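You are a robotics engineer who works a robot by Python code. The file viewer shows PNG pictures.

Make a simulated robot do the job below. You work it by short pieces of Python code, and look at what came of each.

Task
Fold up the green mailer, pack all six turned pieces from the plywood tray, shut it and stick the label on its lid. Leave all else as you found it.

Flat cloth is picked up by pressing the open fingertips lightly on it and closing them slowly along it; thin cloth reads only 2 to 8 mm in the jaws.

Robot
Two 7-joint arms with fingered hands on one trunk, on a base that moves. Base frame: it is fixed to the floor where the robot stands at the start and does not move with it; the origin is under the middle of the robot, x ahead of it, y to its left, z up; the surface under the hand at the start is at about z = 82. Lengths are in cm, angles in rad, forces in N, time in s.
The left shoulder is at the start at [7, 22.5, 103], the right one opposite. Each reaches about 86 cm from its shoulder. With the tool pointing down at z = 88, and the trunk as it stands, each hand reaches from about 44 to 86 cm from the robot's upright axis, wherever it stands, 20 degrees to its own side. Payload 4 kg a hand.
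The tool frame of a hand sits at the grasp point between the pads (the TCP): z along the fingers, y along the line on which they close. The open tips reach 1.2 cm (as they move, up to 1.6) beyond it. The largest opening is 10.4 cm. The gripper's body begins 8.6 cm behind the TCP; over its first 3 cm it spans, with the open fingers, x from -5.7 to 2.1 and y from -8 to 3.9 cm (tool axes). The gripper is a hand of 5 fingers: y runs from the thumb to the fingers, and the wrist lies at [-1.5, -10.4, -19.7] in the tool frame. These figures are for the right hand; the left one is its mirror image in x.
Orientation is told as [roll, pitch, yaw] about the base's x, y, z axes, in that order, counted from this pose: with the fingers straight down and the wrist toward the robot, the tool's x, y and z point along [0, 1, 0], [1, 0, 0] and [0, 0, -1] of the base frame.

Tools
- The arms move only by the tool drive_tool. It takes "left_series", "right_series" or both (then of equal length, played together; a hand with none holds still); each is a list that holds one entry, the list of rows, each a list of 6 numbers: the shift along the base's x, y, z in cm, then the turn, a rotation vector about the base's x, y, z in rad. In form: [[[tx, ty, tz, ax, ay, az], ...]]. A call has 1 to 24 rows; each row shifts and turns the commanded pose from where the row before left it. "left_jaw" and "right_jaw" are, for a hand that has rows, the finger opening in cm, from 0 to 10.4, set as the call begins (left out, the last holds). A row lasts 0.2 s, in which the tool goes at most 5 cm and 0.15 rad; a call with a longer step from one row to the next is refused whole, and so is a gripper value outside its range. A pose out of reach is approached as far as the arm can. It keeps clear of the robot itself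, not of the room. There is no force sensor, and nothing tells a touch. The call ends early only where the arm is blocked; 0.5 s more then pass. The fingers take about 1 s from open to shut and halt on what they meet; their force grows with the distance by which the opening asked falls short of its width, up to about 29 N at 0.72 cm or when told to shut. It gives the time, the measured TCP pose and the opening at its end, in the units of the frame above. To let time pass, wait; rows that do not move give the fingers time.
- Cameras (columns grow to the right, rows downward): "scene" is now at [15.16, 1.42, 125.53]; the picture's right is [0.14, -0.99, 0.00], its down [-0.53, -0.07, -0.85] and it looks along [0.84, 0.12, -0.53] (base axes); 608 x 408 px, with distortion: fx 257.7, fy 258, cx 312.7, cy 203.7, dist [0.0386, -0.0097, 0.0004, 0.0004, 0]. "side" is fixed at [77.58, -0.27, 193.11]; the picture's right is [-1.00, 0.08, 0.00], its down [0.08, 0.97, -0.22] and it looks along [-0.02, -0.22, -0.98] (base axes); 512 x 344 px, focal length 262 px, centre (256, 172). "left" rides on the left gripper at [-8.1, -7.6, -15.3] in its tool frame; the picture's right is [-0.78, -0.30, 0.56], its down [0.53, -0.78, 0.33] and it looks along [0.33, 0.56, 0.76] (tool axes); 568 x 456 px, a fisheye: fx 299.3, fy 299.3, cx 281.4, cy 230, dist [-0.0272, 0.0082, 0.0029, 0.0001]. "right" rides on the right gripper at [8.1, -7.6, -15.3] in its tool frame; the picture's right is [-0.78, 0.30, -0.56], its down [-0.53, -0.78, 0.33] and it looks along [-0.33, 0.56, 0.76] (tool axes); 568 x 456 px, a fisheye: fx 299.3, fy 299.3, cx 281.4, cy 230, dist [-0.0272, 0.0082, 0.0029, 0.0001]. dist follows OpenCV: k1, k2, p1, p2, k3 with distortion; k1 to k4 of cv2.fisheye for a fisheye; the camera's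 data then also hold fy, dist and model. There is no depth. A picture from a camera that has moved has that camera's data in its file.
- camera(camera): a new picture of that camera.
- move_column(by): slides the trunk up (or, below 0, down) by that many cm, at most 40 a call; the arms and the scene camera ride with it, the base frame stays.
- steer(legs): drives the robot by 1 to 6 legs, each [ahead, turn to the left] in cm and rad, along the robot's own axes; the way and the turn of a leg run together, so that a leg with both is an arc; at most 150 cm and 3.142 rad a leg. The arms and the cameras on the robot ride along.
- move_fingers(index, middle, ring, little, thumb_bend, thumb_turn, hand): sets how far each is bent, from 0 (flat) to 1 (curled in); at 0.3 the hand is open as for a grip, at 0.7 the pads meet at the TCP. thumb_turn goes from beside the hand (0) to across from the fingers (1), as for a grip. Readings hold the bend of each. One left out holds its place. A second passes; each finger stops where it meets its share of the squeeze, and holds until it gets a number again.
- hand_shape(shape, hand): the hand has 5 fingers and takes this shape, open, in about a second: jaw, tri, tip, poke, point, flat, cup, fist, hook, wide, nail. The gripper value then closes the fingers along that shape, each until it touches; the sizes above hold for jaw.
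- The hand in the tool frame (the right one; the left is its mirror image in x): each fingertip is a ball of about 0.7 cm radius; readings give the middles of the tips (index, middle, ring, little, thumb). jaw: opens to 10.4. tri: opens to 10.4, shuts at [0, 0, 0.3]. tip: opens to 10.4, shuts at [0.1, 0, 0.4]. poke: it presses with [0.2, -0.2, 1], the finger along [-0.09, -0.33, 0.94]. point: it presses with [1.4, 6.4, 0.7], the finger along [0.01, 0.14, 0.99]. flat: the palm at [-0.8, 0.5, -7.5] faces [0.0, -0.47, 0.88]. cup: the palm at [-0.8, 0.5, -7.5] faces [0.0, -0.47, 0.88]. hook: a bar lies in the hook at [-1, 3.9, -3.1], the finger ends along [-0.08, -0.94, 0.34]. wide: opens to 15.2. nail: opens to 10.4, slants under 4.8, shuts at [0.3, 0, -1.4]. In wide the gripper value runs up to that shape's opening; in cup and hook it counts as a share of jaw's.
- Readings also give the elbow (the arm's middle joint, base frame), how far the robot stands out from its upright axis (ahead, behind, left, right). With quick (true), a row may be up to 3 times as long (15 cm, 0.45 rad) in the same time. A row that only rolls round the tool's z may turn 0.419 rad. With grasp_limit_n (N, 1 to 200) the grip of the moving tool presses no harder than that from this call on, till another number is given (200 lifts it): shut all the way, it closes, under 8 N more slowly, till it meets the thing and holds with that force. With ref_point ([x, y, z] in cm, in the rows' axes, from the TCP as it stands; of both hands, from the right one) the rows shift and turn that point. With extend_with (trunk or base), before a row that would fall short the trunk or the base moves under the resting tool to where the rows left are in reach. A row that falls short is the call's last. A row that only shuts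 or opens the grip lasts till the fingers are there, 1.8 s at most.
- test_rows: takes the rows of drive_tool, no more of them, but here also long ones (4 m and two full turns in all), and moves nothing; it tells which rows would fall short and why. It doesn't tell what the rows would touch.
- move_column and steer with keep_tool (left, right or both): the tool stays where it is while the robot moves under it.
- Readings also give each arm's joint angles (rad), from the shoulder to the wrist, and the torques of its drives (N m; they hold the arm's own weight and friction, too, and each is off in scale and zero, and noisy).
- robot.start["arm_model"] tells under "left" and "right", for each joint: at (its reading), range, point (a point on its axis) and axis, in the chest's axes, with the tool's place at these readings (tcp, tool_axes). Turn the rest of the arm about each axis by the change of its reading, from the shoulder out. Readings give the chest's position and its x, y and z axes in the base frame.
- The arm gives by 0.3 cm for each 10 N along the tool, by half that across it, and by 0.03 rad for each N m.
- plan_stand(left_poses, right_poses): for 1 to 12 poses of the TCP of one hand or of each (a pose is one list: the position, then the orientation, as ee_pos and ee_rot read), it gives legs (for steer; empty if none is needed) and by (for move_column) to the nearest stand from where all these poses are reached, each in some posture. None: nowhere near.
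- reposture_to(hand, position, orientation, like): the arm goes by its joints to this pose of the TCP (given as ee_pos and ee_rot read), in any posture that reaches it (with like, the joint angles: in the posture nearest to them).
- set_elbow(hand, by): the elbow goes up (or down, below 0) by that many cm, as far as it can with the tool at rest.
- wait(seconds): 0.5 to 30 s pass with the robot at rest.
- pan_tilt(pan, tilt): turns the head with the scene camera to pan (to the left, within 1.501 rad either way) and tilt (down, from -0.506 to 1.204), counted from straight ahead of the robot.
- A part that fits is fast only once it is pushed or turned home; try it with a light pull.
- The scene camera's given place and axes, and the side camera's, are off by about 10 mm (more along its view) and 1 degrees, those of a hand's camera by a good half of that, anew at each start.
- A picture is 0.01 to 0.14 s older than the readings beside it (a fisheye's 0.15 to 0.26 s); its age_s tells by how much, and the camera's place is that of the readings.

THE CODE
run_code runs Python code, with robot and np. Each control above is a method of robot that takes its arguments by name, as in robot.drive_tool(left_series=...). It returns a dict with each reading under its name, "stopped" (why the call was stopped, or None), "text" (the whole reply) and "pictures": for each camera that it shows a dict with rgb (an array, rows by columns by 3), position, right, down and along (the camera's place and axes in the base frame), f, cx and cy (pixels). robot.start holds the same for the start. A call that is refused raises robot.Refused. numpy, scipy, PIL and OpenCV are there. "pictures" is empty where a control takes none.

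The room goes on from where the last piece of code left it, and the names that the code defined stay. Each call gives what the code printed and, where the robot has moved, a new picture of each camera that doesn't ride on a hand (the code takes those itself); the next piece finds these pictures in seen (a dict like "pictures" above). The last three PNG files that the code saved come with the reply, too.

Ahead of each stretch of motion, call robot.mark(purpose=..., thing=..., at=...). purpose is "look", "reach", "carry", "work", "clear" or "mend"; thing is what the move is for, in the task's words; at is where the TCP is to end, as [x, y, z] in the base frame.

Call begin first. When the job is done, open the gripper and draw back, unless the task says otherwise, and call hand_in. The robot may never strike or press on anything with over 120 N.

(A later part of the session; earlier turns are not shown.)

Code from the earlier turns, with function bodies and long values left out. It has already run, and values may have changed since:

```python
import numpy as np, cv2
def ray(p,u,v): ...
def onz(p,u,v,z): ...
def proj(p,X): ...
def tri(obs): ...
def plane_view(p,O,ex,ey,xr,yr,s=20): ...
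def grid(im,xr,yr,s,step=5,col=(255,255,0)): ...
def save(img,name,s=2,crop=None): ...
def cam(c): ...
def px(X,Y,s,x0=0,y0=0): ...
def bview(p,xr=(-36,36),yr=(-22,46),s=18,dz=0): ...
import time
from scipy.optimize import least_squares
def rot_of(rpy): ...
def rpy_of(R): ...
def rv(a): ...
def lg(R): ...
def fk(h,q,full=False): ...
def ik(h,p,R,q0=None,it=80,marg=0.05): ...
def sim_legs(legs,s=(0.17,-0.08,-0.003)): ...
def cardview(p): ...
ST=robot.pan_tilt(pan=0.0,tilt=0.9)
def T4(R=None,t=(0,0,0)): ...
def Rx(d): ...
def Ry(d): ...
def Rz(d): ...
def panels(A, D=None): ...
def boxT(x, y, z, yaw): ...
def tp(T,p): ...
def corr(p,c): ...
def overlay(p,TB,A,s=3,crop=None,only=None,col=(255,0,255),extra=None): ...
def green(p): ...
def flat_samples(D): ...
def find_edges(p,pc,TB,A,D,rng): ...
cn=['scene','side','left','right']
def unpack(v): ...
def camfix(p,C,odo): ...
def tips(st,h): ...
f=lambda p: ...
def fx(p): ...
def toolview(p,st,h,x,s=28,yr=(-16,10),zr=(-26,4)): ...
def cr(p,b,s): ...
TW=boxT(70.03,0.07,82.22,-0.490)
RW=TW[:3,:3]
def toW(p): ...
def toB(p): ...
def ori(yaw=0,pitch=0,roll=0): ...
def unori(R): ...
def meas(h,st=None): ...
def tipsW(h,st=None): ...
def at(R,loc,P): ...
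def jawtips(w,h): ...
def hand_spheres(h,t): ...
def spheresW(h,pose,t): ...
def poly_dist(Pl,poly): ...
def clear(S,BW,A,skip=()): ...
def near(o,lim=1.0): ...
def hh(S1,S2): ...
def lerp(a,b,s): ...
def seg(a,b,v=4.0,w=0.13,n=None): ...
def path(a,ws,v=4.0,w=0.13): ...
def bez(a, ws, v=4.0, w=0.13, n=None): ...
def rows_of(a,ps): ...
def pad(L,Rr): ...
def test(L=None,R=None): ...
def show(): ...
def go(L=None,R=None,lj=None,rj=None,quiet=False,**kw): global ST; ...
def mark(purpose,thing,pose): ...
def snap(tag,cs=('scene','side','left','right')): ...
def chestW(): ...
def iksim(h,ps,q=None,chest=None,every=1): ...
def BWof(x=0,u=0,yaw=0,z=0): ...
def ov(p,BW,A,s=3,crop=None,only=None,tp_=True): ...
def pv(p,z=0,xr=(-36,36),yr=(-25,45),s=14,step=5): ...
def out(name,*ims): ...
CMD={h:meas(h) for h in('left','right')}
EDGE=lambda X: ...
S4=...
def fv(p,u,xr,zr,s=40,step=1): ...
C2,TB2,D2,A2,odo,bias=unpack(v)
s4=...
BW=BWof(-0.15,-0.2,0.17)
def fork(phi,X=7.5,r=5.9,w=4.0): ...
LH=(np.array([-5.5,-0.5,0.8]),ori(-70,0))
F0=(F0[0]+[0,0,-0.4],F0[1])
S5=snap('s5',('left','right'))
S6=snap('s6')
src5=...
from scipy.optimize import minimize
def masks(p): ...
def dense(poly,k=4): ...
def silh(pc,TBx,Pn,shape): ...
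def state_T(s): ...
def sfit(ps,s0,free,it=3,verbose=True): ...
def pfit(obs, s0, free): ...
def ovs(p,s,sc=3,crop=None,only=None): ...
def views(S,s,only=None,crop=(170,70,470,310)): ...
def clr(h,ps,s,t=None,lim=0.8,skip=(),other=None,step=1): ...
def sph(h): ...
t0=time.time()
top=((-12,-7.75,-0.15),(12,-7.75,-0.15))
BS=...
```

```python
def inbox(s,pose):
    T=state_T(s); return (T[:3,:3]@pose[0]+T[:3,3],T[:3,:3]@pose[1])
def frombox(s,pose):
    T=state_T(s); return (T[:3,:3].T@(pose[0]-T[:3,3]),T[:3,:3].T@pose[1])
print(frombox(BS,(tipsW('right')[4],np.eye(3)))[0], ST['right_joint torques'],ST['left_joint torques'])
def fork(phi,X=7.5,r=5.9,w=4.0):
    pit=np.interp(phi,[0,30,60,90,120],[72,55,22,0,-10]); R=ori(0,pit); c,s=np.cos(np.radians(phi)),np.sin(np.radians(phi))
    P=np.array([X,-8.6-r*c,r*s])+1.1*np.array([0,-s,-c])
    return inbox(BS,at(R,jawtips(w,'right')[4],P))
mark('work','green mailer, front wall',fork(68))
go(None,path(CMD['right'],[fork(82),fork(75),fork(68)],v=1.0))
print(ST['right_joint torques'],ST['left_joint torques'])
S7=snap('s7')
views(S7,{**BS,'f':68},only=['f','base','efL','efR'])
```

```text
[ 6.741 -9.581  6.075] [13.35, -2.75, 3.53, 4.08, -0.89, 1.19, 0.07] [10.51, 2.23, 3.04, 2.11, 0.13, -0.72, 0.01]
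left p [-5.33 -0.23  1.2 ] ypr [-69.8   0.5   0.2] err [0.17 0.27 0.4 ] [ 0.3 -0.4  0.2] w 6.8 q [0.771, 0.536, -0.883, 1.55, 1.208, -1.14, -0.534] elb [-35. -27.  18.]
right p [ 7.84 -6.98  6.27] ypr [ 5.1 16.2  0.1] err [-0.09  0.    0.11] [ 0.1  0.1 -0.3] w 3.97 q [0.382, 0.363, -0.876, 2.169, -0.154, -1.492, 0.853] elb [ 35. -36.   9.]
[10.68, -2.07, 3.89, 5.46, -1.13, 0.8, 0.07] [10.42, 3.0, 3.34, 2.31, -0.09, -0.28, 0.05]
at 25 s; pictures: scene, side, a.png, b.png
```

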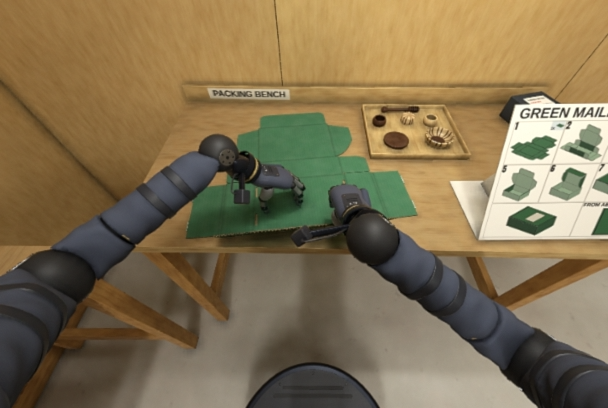

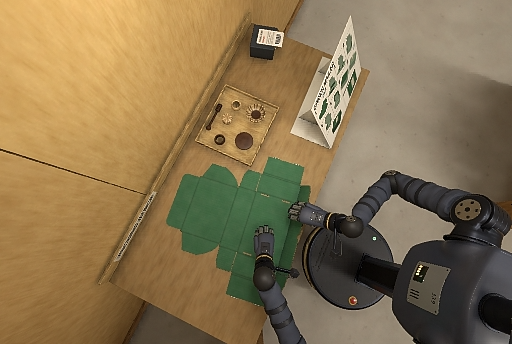

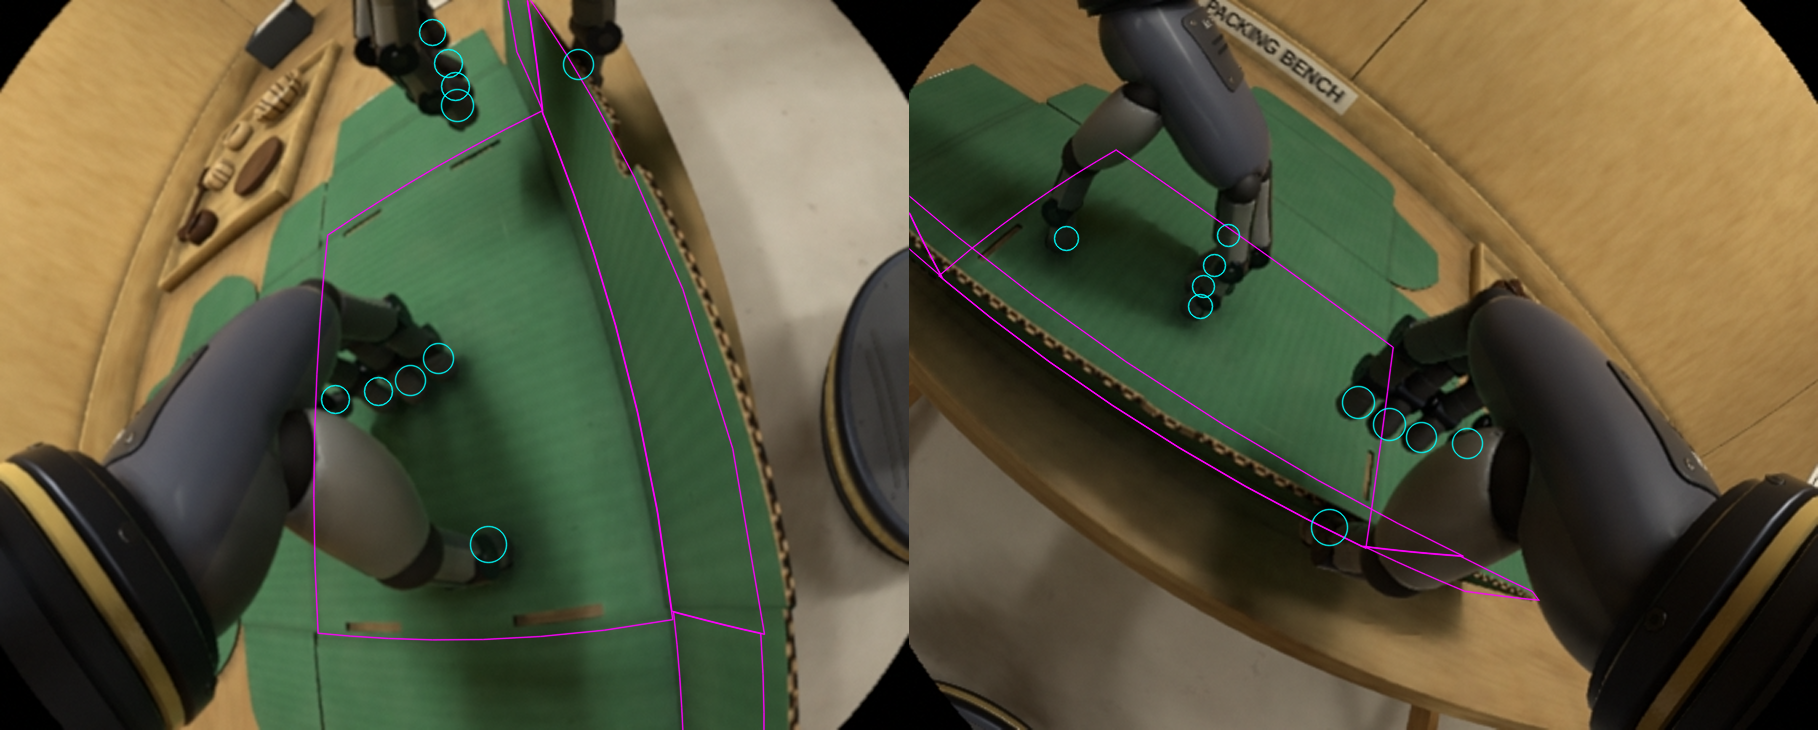

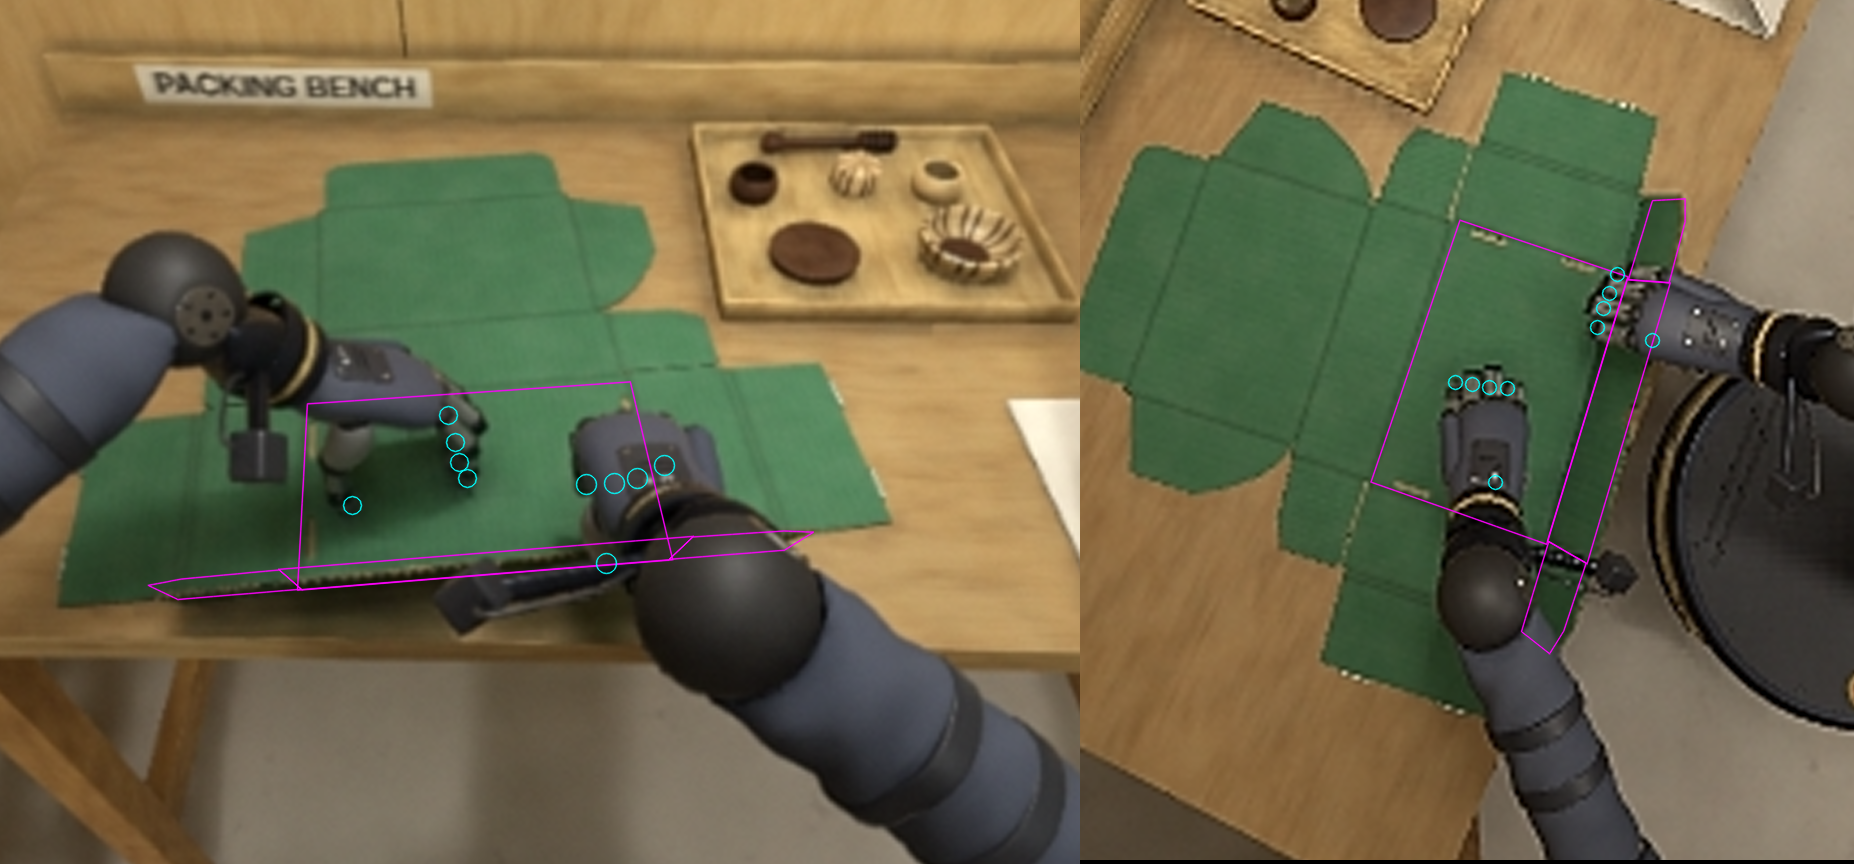

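```python
BS=sfit([S7[c] for c in cn],{**BS,'f':62,'yaw':6.5},['x','u','yaw'],it=2)
BS=pfit([(S7['left'],'f',top,px(777,500,1.6)),(S7['left'],'f',top,px(700,270,1.6)),(S7['right'],'f',top,px(1020-909,330,1.6)),(S7['right'],'f',top,px(1250-909,467,1.6))],BS,['f'])
print(frombox(BS,(tipsW('right')[4],np.eye(3)))[0])
def fork(phi,X=7.0,r=5.9,w=4.0):
    pit=np.interp(phi,[0,30,60,90,120],[72,45,20,0,-10]); R=ori(0,pit); c,s=np.cos(np.radians(phi)),np.sin(np.radians(phi))
    P=np.array([X,-8.6-r*c,r*s])+1.1*np.array([0,-s,-c])
    return inbox(BS,at(R,jawtips(w,'right')[4],P))
mark('work','green mailer, front wall',fork(36))
go(None,[fork(a) for a in (56,50,45,40,36)])
print(ST['right_joint torques'],ST['left_joint torques'])
S8=snap('s8')
views(S8,{**BS,'f':40},only=['f','base','efL','efR'])
```

```text
sfit 7491 -> 6460 {'x': -0.49, 'u': 1.89, 'yaw': 6.71}
pfit rms 0.15 {'f': 60.96}
[  7.16  -12.318   5.283]
left p [-5.37 -0.26  1.21] ypr [-69.8   0.2   0.2] err [0.13 0.24 0.41] [ 0.3 -0.1  0.2] w 6.72 q [0.775, 0.534, -0.887, 1.548, 1.206, -1.147, -0.531] elb [-35. -26.  17.]
right p [ 7.95 -9.23  4.55] ypr [ 6.7 39.9  0.1] err [ 0.07  0.07 -0.09] [-0.1  0.1  0. ] w 3.98 q [0.129, 0.49, -1.007, 2.168, -0.805, -1.089, 1.183] elb [ 39. -44.   8.]
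[6.57, -0.5, 2.48, 6.03, -1.03, 0.58, 0.1] [10.66, 2.31, 3.13, 1.56, -0.15, -0.04, 0.0]
at 26 s; pictures: scene, side, a.png, b.png
```

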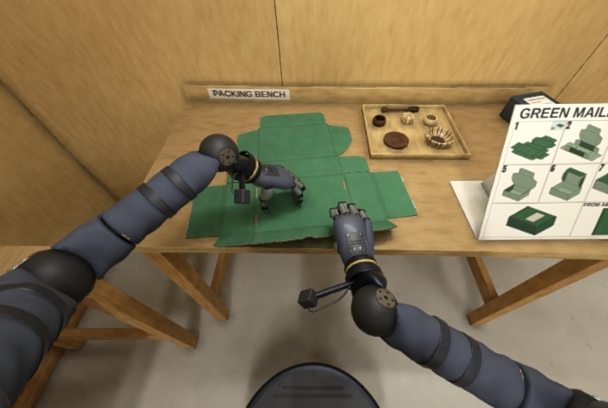

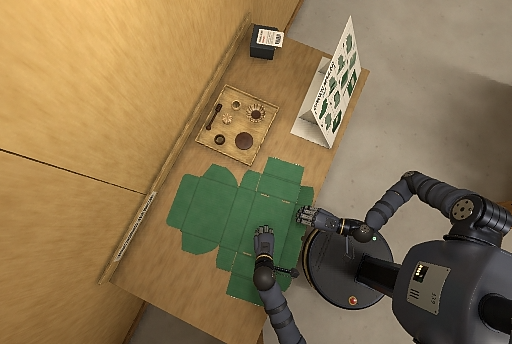

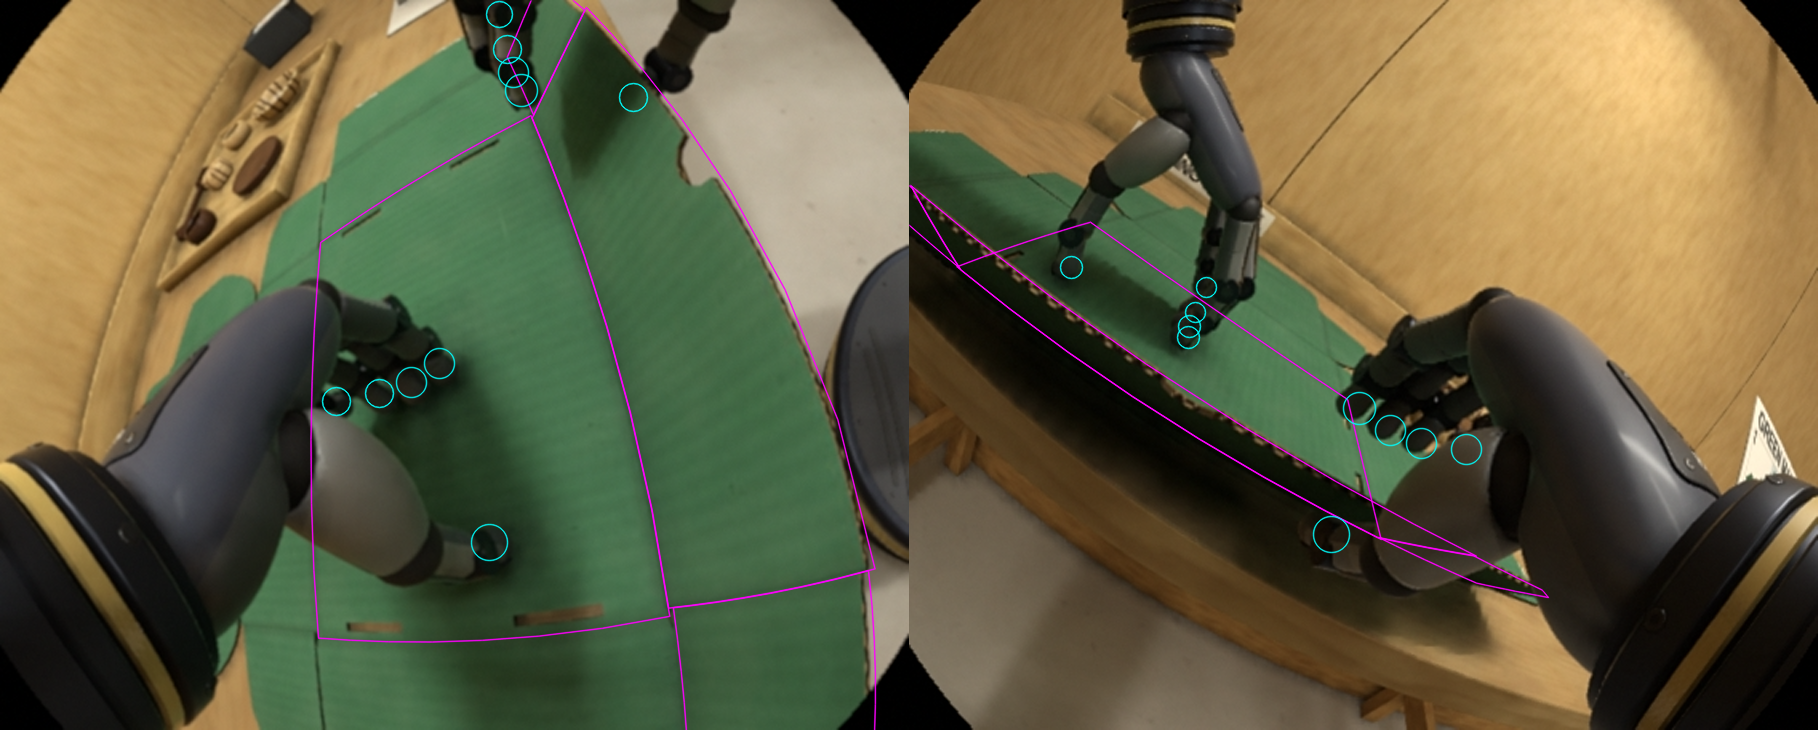

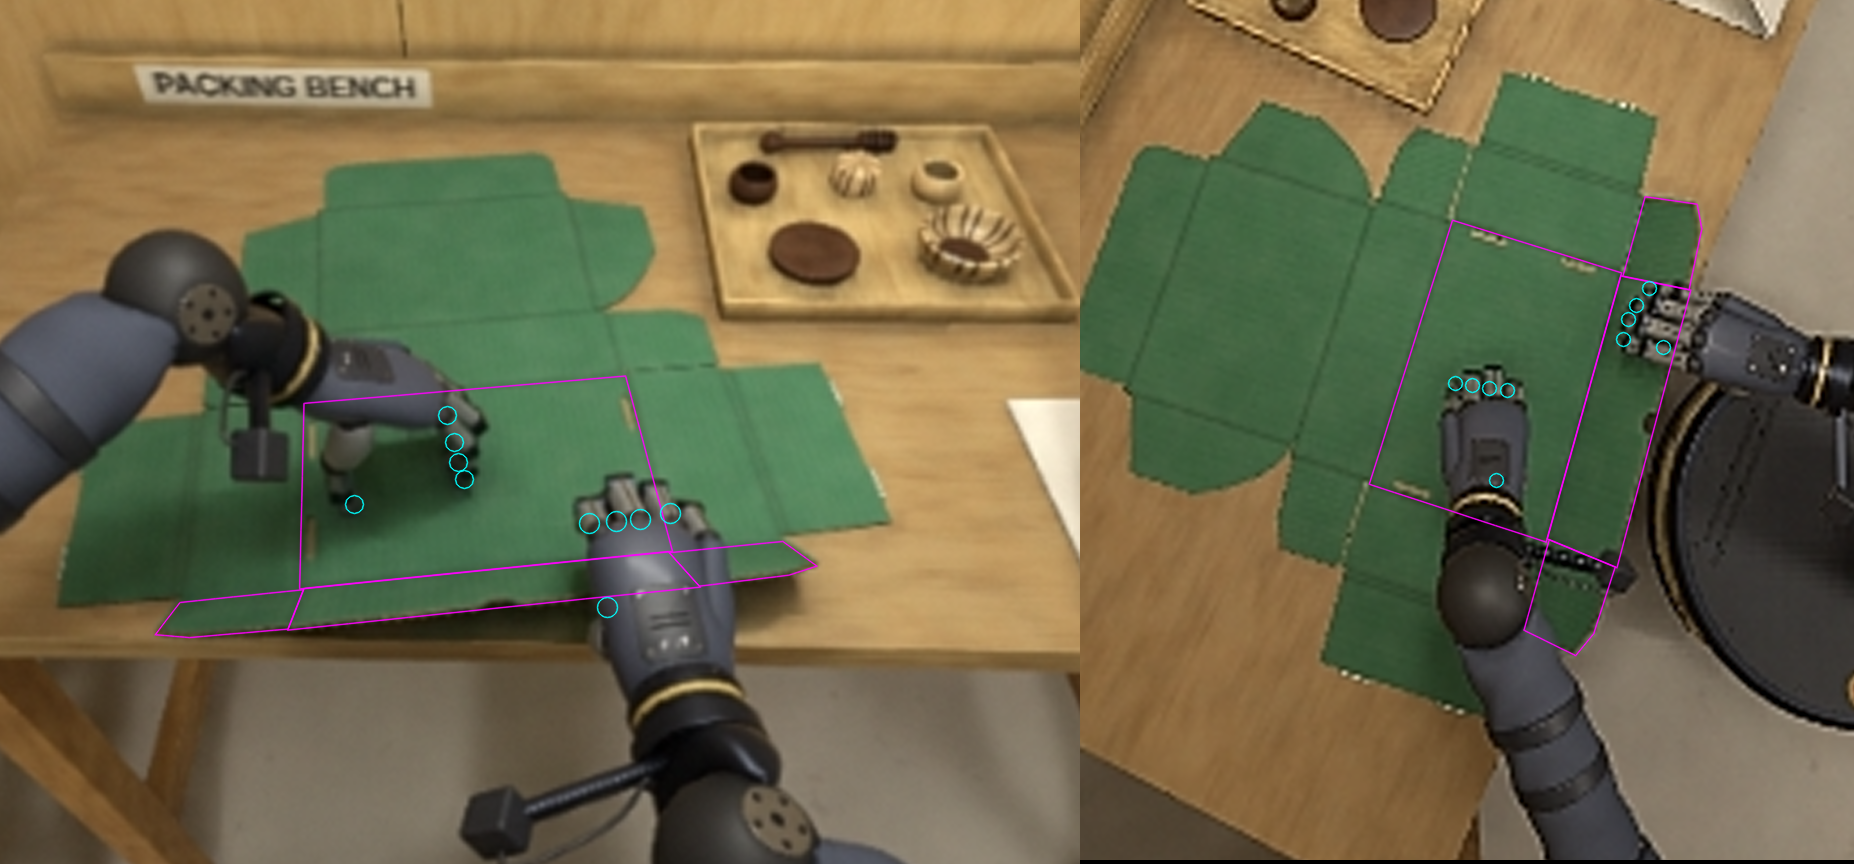

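```python
BS=pfit([(S8['left'],'f',top,px(845,470,1.6)),(S8['left'],'f',top,px(770,270,1.6)),(S8['right'],'f',top,px(1020-909,285,1.6)),(S8['right'],'f',top,px(1280-909,453,1.6))],{**BS,'f':41},['f'])
print(near(clear(sph('right'),state_T(BS),BS),2))
def greg(h,q):
    p,R,pts,ax=fk(h,q,True); g=np.array([0,0,9.81])/100; Y=np.zeros((7,7)); m=-1 if h=='left' else 1
    for j in range(7):
        f=lambda d:ax[j]@np.cross(d,g)
        Y[j,0]=f(p-pts[j]); Y[j,1]=f(R[:,0]*m); Y[j,2]=f(R[:,1]); Y[j,3]=f(R[:,2])
        if j<=4: Y[j,4]=f(pts[5]-pts[j])
        if j<=2: Y[j,5]=f(pts[3]-pts[j])
        if j<=0: Y[j,6]=f(pts[1]-pts[j])
    return Y
free=[('left',robot.start),('right',robot.start),('left',S4['left']['st']),('right',S4['left']['st']),('right',S5['left']['st']),('right',S8['left']['st'])]
wj=1/np.array([.4,.4,.25,.25,.08,.08,.06])
Y=np.vstack([greg(h,s[h+'_joint angles'])*wj[:,None] for h,s in free]); y=np.concatenate([np.array(s[h+'_joint torques'])*wj for h,s in free])
GP=np.linalg.lstsq(Y,y,rcond=None)[0]; print(GP); print(((Y@GP-y).reshape(-1,7)/wj).round(2))
def force(h,st=None,loc=(0,0,0)):
    st=st or ST; q=st[h+'_joint angles']; p,R,pts,ax=fk(h,q,True); c=p+R@np.array(loc)
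    J=np.cross(ax,c-pts)/100; r=np.array(st[h+'_joint torques'])-greg(h,q)@GP
    F=-np.linalg.lstsq(J*wj[:,None],r*wj,rcond=None)[0]
    return (RW.T@np.array(st['chest axes']).T@F).round(1)
for n,S in(('5',S5),('6',S6),('7',S7),('8',S8)):
    st=S['left']['st']; print(n,'R',force('right',st,(0,-2.2,0.4)),'L',force('left',st,(0,0,1)),st['clock'])
```

```text
pfit rms 0.17 {'f': 40.28}
{'f': (0.5, 4)}
[-275.214  413.623 2884.48  5436.743  277.304    2.155    0.   ]
[[-0.25 -0.3   0.04  0.03 -0.01  0.12  0.05]
 [-1.74  1.81  0.24  0.2   0.   -0.08 -0.07]
 [ 0.17 -0.94 -0.09  0.24  0.13 -0.07 -0.01]
 [-1.04  0.94  0.37  0.3   0.12 -0.04 -0.05]
 [-0.98  1.08 -0.07  0.33 -0.01 -0.14 -0.01]
 [-0.51  0.62  0.36  0.47  0.03 -0.14 -0.08]]
5 R [ 2.  -2.7  0.6] L [ 0.7 -0.2  7.5] 19.5
6 R [ 1.5 -3.7  1.7] L [2.2 3.  7.1] 23.0
7 R [ 0.  -1.2 -1. ] L [1.6 1.2 7.4] 24.4
8 R [ 1.2 -1.8  0.8] L [ 0.4 -0.2  9. ] 26.1
at 26 s; pictures: none, as the robot has not moved
```

```python
def fork(phi,X=7.0,r=6.0,w=4.0):
    pit=np.interp(phi,[0,30,60,90,120,180],[72,45,20,3,0,0]); R=ori(0,pit); c,s=np.cos(np.radians(phi)),np.sin(np.radians(phi))
    P=np.array([X,-8.6-r*c,r*s])+1.0*np.array([0,-s,-c])
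    return inbox(BS,at(R,jawtips(w,'right')[4],P))
LH=inbox(BS,(np.array([-5.0,2.2,0.45]),ori(-82,0)))
SL=spheresW('left',(LH[0]+[0,0,.7],LH[1]),jawtips(10,'left'))
for phi in (60,90,120,140,160):
    S=spheresW('right',fork(phi),jawtips(4,'right')); print(phi,near(clear(S,state_T(BS),{'f':phi})),hh(S,SL),near(clear(SL,state_T(BS),{'f':phi}),2))
up=lambda p,dz:(p[0]+[0,0,dz],p[1])
pL=path(CMD['left'],[up(CMD['left'],1.8),up(LH,2.3)],v=2)+seg(up(LH,2.3),up(LH,2.3),n=1)+seg(up(LH,2.3),LH,n=3)
pR=[fork(a) for a in np.linspace(42,140,14)]
test(pL,pR)
mark('reach','green mailer, base',LH)
go(pL[:1],quiet=True); go(pL[1:],lj=10)
print(force('left',loc=(0,0,1)),ST['left_fingertips'])
mark('work','green mailer, front wall',fork(140))
go(None,pR)
print(force('left',loc=(0,0,1)),force('right',loc=(0,-2.2,.4)))
S9=snap('s9')
views(S9,{**BS,'f':140},only=['f','base','efL','efR','l','oR'])
```

```text
60 {'f': (0.0, 4)} (9.7, 0, 10) {'base': (0.0, 1), 'table': (0.3, 1), 'oL': (1.7, 4)}
90 {'f': (0.0, 4)} (7.0, 10, 10) {'base': (0.0, 1), 'table': (0.3, 1), 'oL': (1.7, 4)}
120 {'f': (0.0, 4)} (5.1, 10, 10) {'base': (0.0, 1), 'table': (0.3, 1), 'oL': (1.7, 4)}
140 {'f': (0.0, 4)} (4.5, 10, 10) {'base': (0.0, 1), 'table': (0.3, 1), 'oL': (1.7, 4)}
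160 {'f': (0.0, 4)} (3.9, 10, 11) {'base': (0.0, 1), 'table': (0.3, 1), 'f': (1.6, 14), 'oL': (1.7, 4)}
left 7 every row is in reach
left fingertips at the last pose, as now bent (base frame): [[74.4, -0.5, 82.2], [76.0, -0.9, 82.2], [77.5, -1.4, 82.6], [79.1, -1.9, 83.9], [76.9, 7.4, 82.3]]
right 14 every row is in reach
right fingertips at the last pose, as now bent (base frame): [[70.4, -6.7, 86.8], [69.8, -8.3, 86.8], [69.3, -9.8, 87.2], [68.9, -11.3, 88.4], [65.0, -5.2, 86.9]]
left p [-5.63  3.76  1.05] ypr [-75.2   0.9   0.4] err [0.08 0.27 0.6 ] [ 0.6 -0.8  0.1] w 9.56 q [0.855, 0.447, -0.871, 1.309, 1.314, -1.178, -0.777] elb [-33. -24.  18.]
right p [ 7.92 -9.28  4.53] ypr [ 6.8 39.9  0.1] err [ 0.04  0.03 -0.11] [-0.1  0.1  0.1] w 3.98 q [0.129, 0.489, -1.007, 2.168, -0.803, -1.091, 1.183] elb [ 39. -44.   8.]
[ 0.  -1.1  9.9] [[-0.56, 5.74, 0.29], [1.04, 5.68, 0.3], [2.78, 5.77, 0.03], [4.28, 5.62, -1.82], [0.0, -5.81, 0.18]]
left p [-5.65  3.77  1.07] ypr [-74.8   1.    0.6] err [0.06 0.28 0.62] [ 0.8 -0.8  0.5] w 9.19 q [0.853, 0.449, -0.871, 1.311, 1.309, -1.173, -0.771] elb [-33. -24.  18.]
right p [6.63 0.7  5.24] ypr [6.7 0.1 0.2] err [-0.05 -0.17  0.28] [ 0.   0.2 -0. ] w 4.04 q [0.628, 0.206, -0.75, 1.761, 0.199, -1.555, 0.667] elb [ 31. -28.  12.]
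[ 1.7  3.5 10.4] [ 2.2 -4.6  1.4]
at 32 s; pictures: scene, side, a.png, b.png
```

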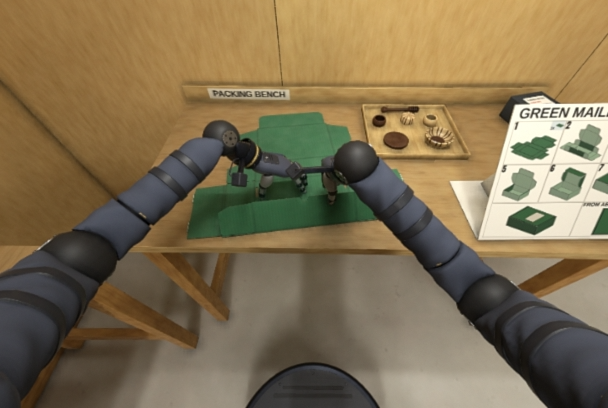

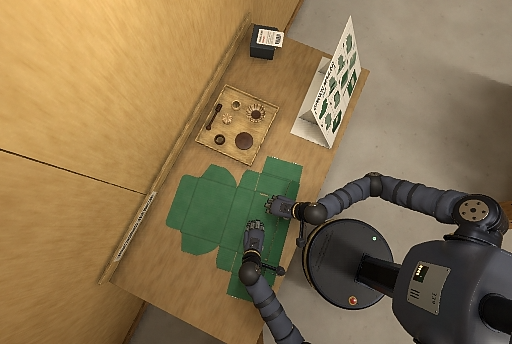

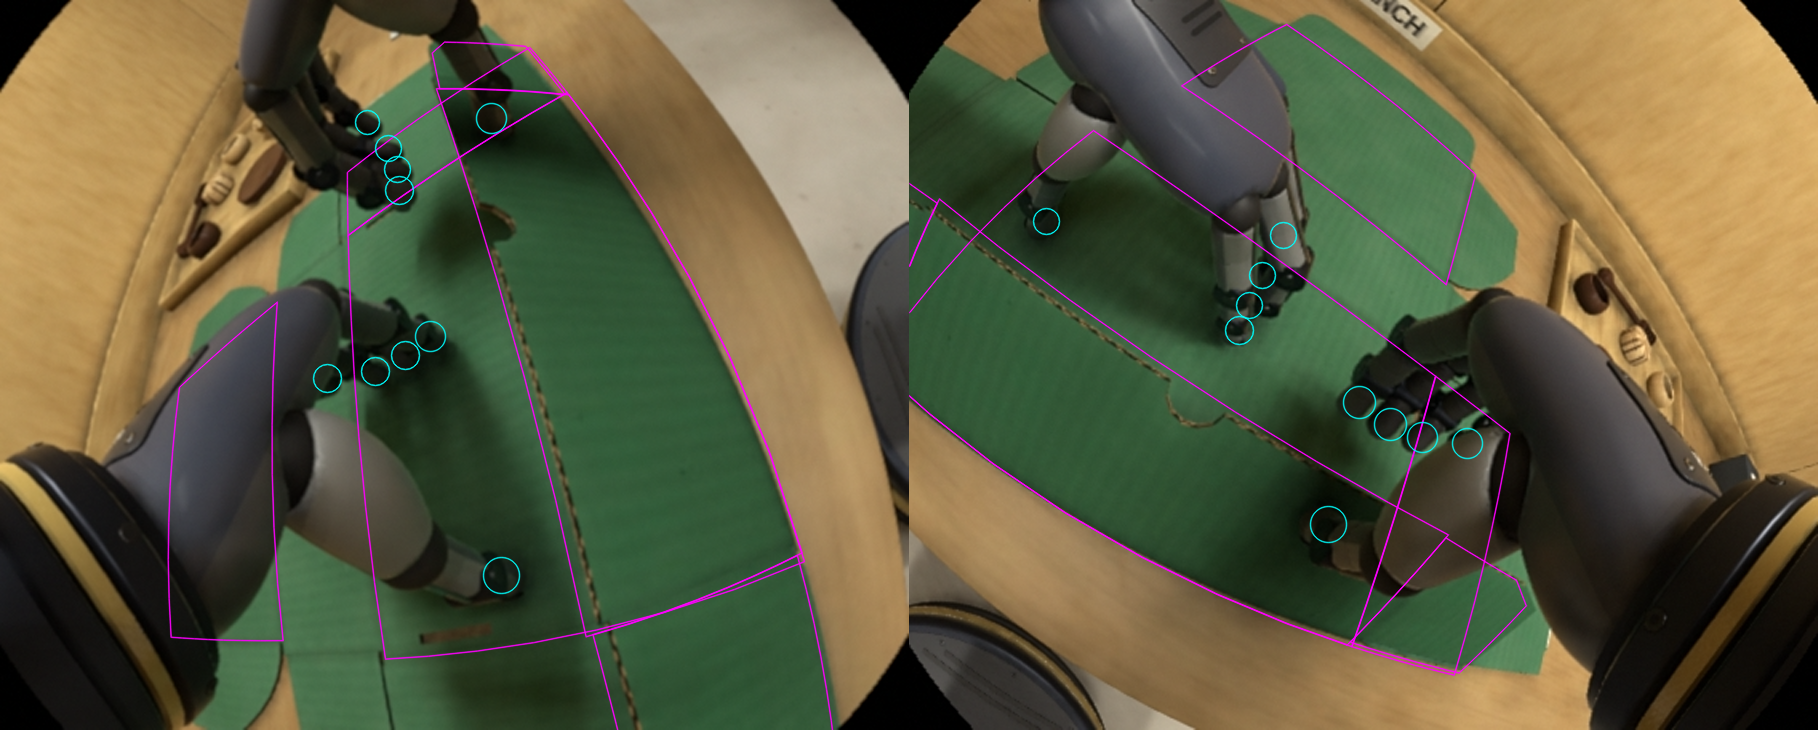

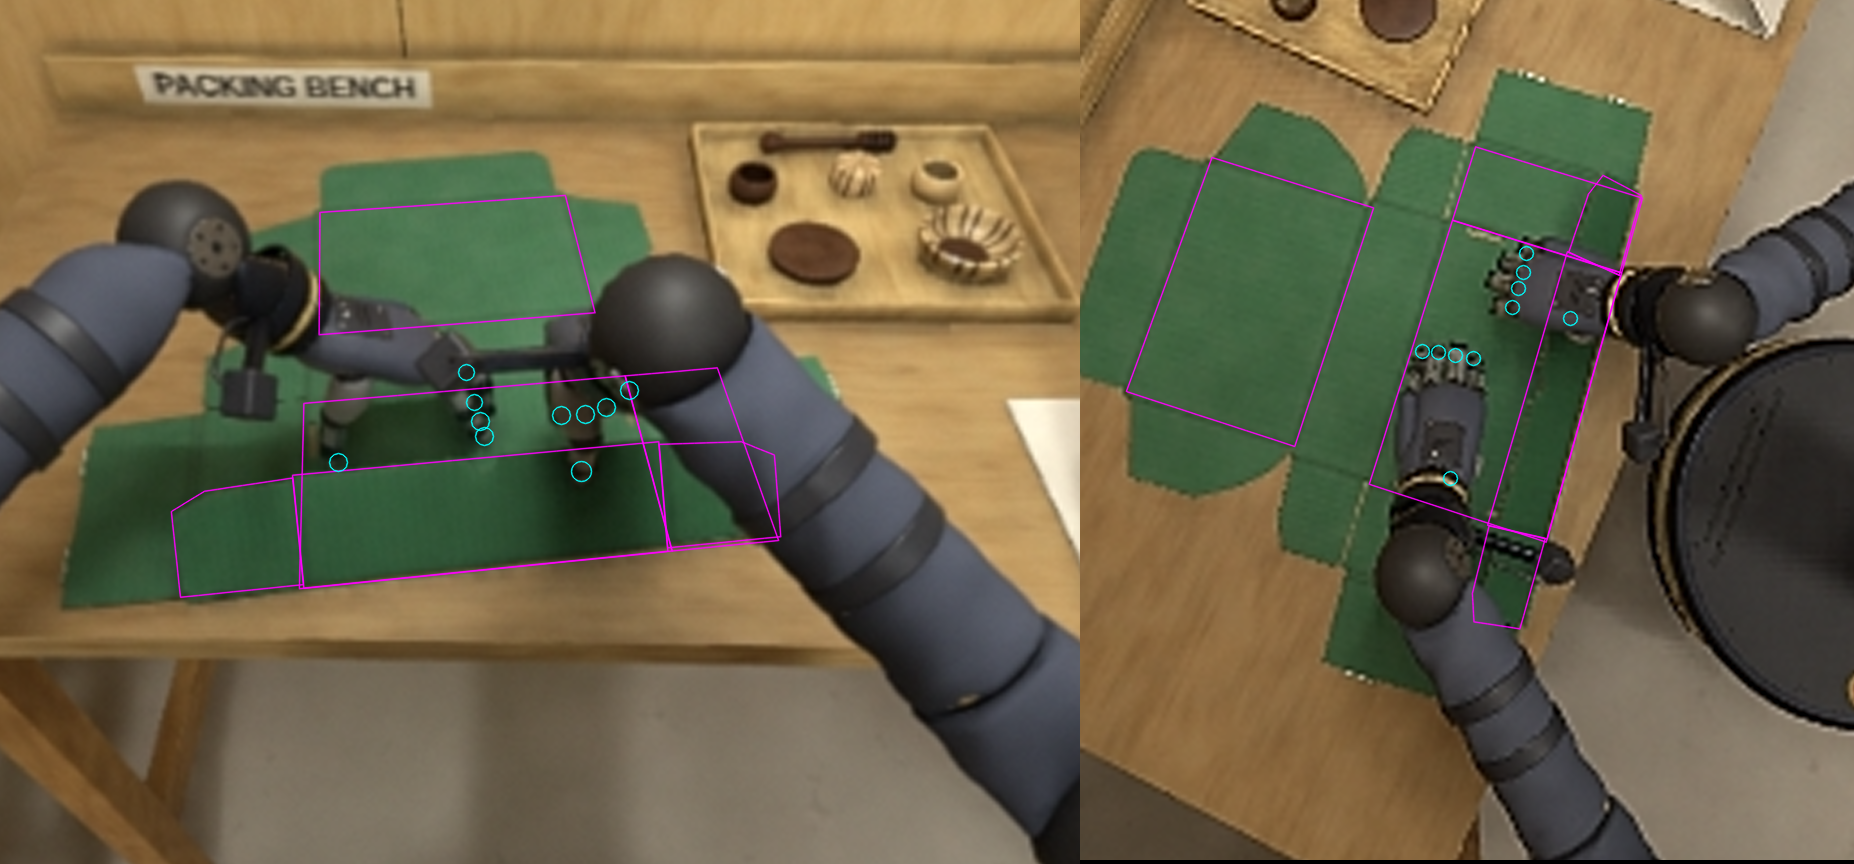

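```python
BS=sfit([S9[c] for c in cn],{**BS,'f':135},['x','u','yaw'],it=2)
BS=pfit([(S9['left'],'f',top,px(572,520,1.6)),(S9['left'],'f',top,px(515,310,1.6)),(S9['right'],'f',top,px(1020-909,280,1.6)),(S9['right'],'f',top,px(1280-909,447,1.6))],BS,['f'])
mark('work','green mailer, front wall',fork(78))
go(None,[fork(a) for a in np.linspace(130,78,7)])
print(force('left',loc=(0,0,1)),force('right',loc=(0,-2.2,.4)))
S10=snap('s10')
views(S10,{**BS,'f':80},only=['f','base','efL','efR','l','oR'])
```

```text
sfit 6530 -> 5801 {'x': -0.32, 'u': 2.1, 'yaw': 7.52}
pfit rms 0.1 {'f': 132.89}
left p [-5.6   3.8   0.93] ypr [-75.    1.2   0.4] err [0.11 0.31 0.48] [ 0.7 -1.1  0.3] w 9.18 q [0.853, 0.447, -0.869, 1.311, 1.314, -1.173, -0.777] elb [-33. -24.  18.]
right p [ 7.77 -5.03  6.54] ypr [7.5 9.9 0.1] err [ 0.09 -0.    0.07] [ 0.   0.1 -0. ] w 4.06 q [0.473, 0.33, -0.817, 2.084, 0.035, -1.536, 0.768] elb [ 34. -33.  10.]
[ 3.5  2.5 10.5] [ 0.9 -1.   0.3]
at 35 s; pictures: scene, side, a.png, b.png
```

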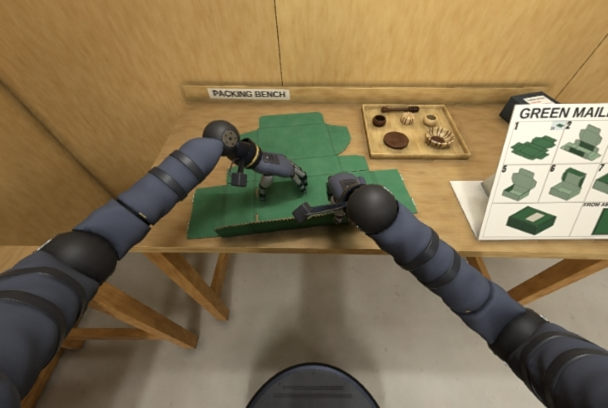

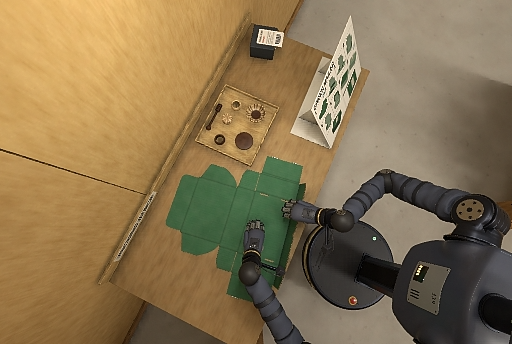

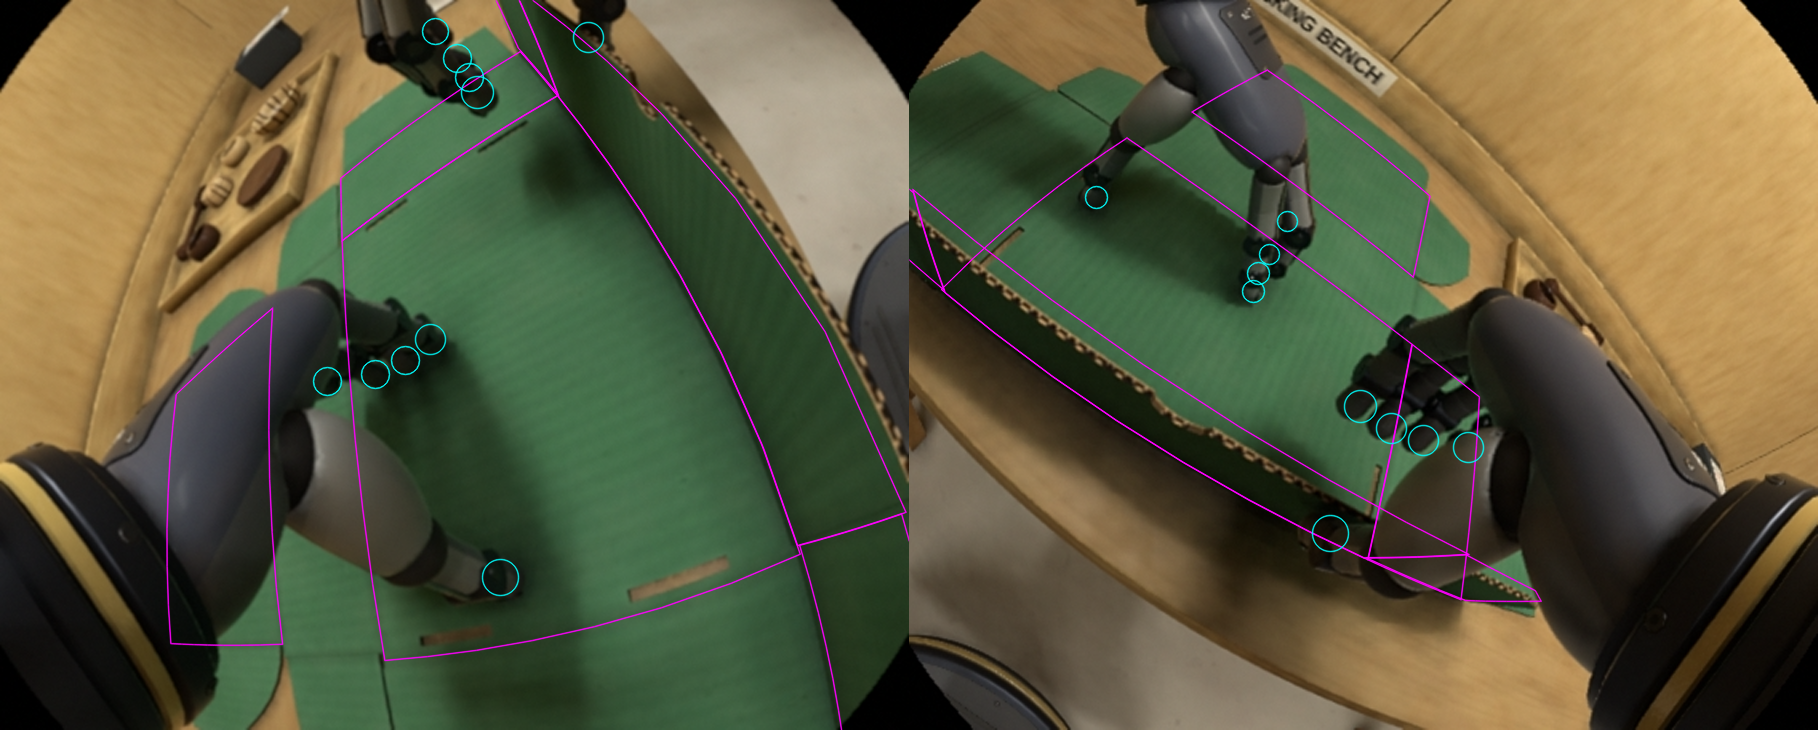

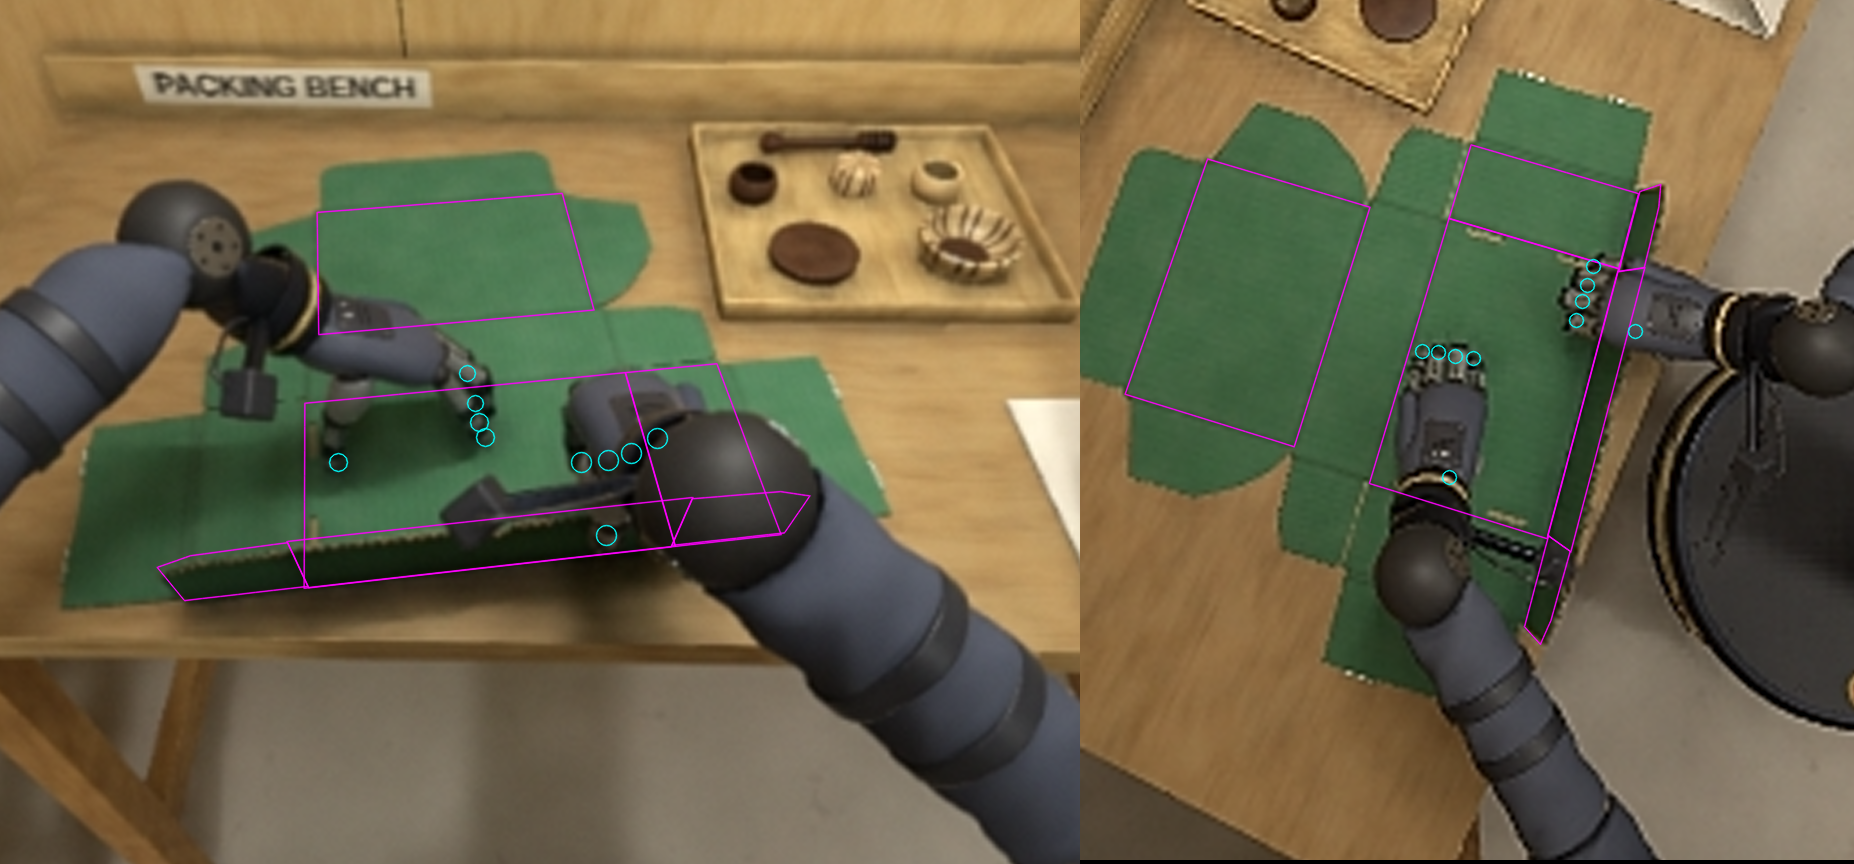

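```python
b=pfit([(S10['left'],'f',top,px(880,400,1.6)),(S10['left'],'f',top,px(760,210,1.6)),(S10['right'],'f',top,px(1020-909,300,1.6)),(S10['right'],'f',top,px(1270-909,463,1.6))],{**BS,'f':75},['f'])
print(near(clear(sph('right'),state_T(b),b),2))
print(near(clear(sph('left'),state_T(b),{'f':165}),2), hh(spheresW('right',fork(176),ST['right_fingertips']),sph('left')),near(clear(spheresW('right',fork(176),ST['right_fingertips']),state_T(b),{'f':176}),2))
mark('work','green mailer, front wall',fork(176))
go(None,[fork(a) for a in list(np.linspace(90,168,7))+[173,176]])
print(force('left',loc=(0,0,1)),force('right',loc=(0,-2.2,.4)))
S11=snap('s11')
views(S11,{**BS,'f':172},only=['f','base','efL','efR','l','oR'])
```

```text
pfit rms 0.1 {'f': 77.49}
{'f': (-0.0, 4)}
{'base': (-0.1, 4), 'table': (0.2, 4), 'f': (1.7, 14), 'oL': (1.9, 4)} (3.7, 10, 11) {'f': (0.0, 4), 'base': (0.6, 1), 'table': (0.9, 1)}
left p [-5.57  3.3   1.13] ypr [-74.9   0.8   0.6] err [ 0.14 -0.19  0.68] [ 0.8 -0.6  0.4] w 9.09 q [0.852, 0.445, -0.873, 1.306, 1.309, -1.173, -0.777] elb [-33. -24.  18.]
right p [6.26 2.56 3.82] ypr [ 7.7 -1.1  0.2] err [-0.34 -0.58  2.07] [-1.1  0.1  0.2] w 4.78 q [0.661, 0.182, -0.75, 1.627, 0.23, -1.477, 0.628] elb [ 30. -27.  13.]
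[2.6 3.4 6.2] [  3.1 -16.5  32.9]
at 38 s; pictures: scene, side, a.png, b.png
```

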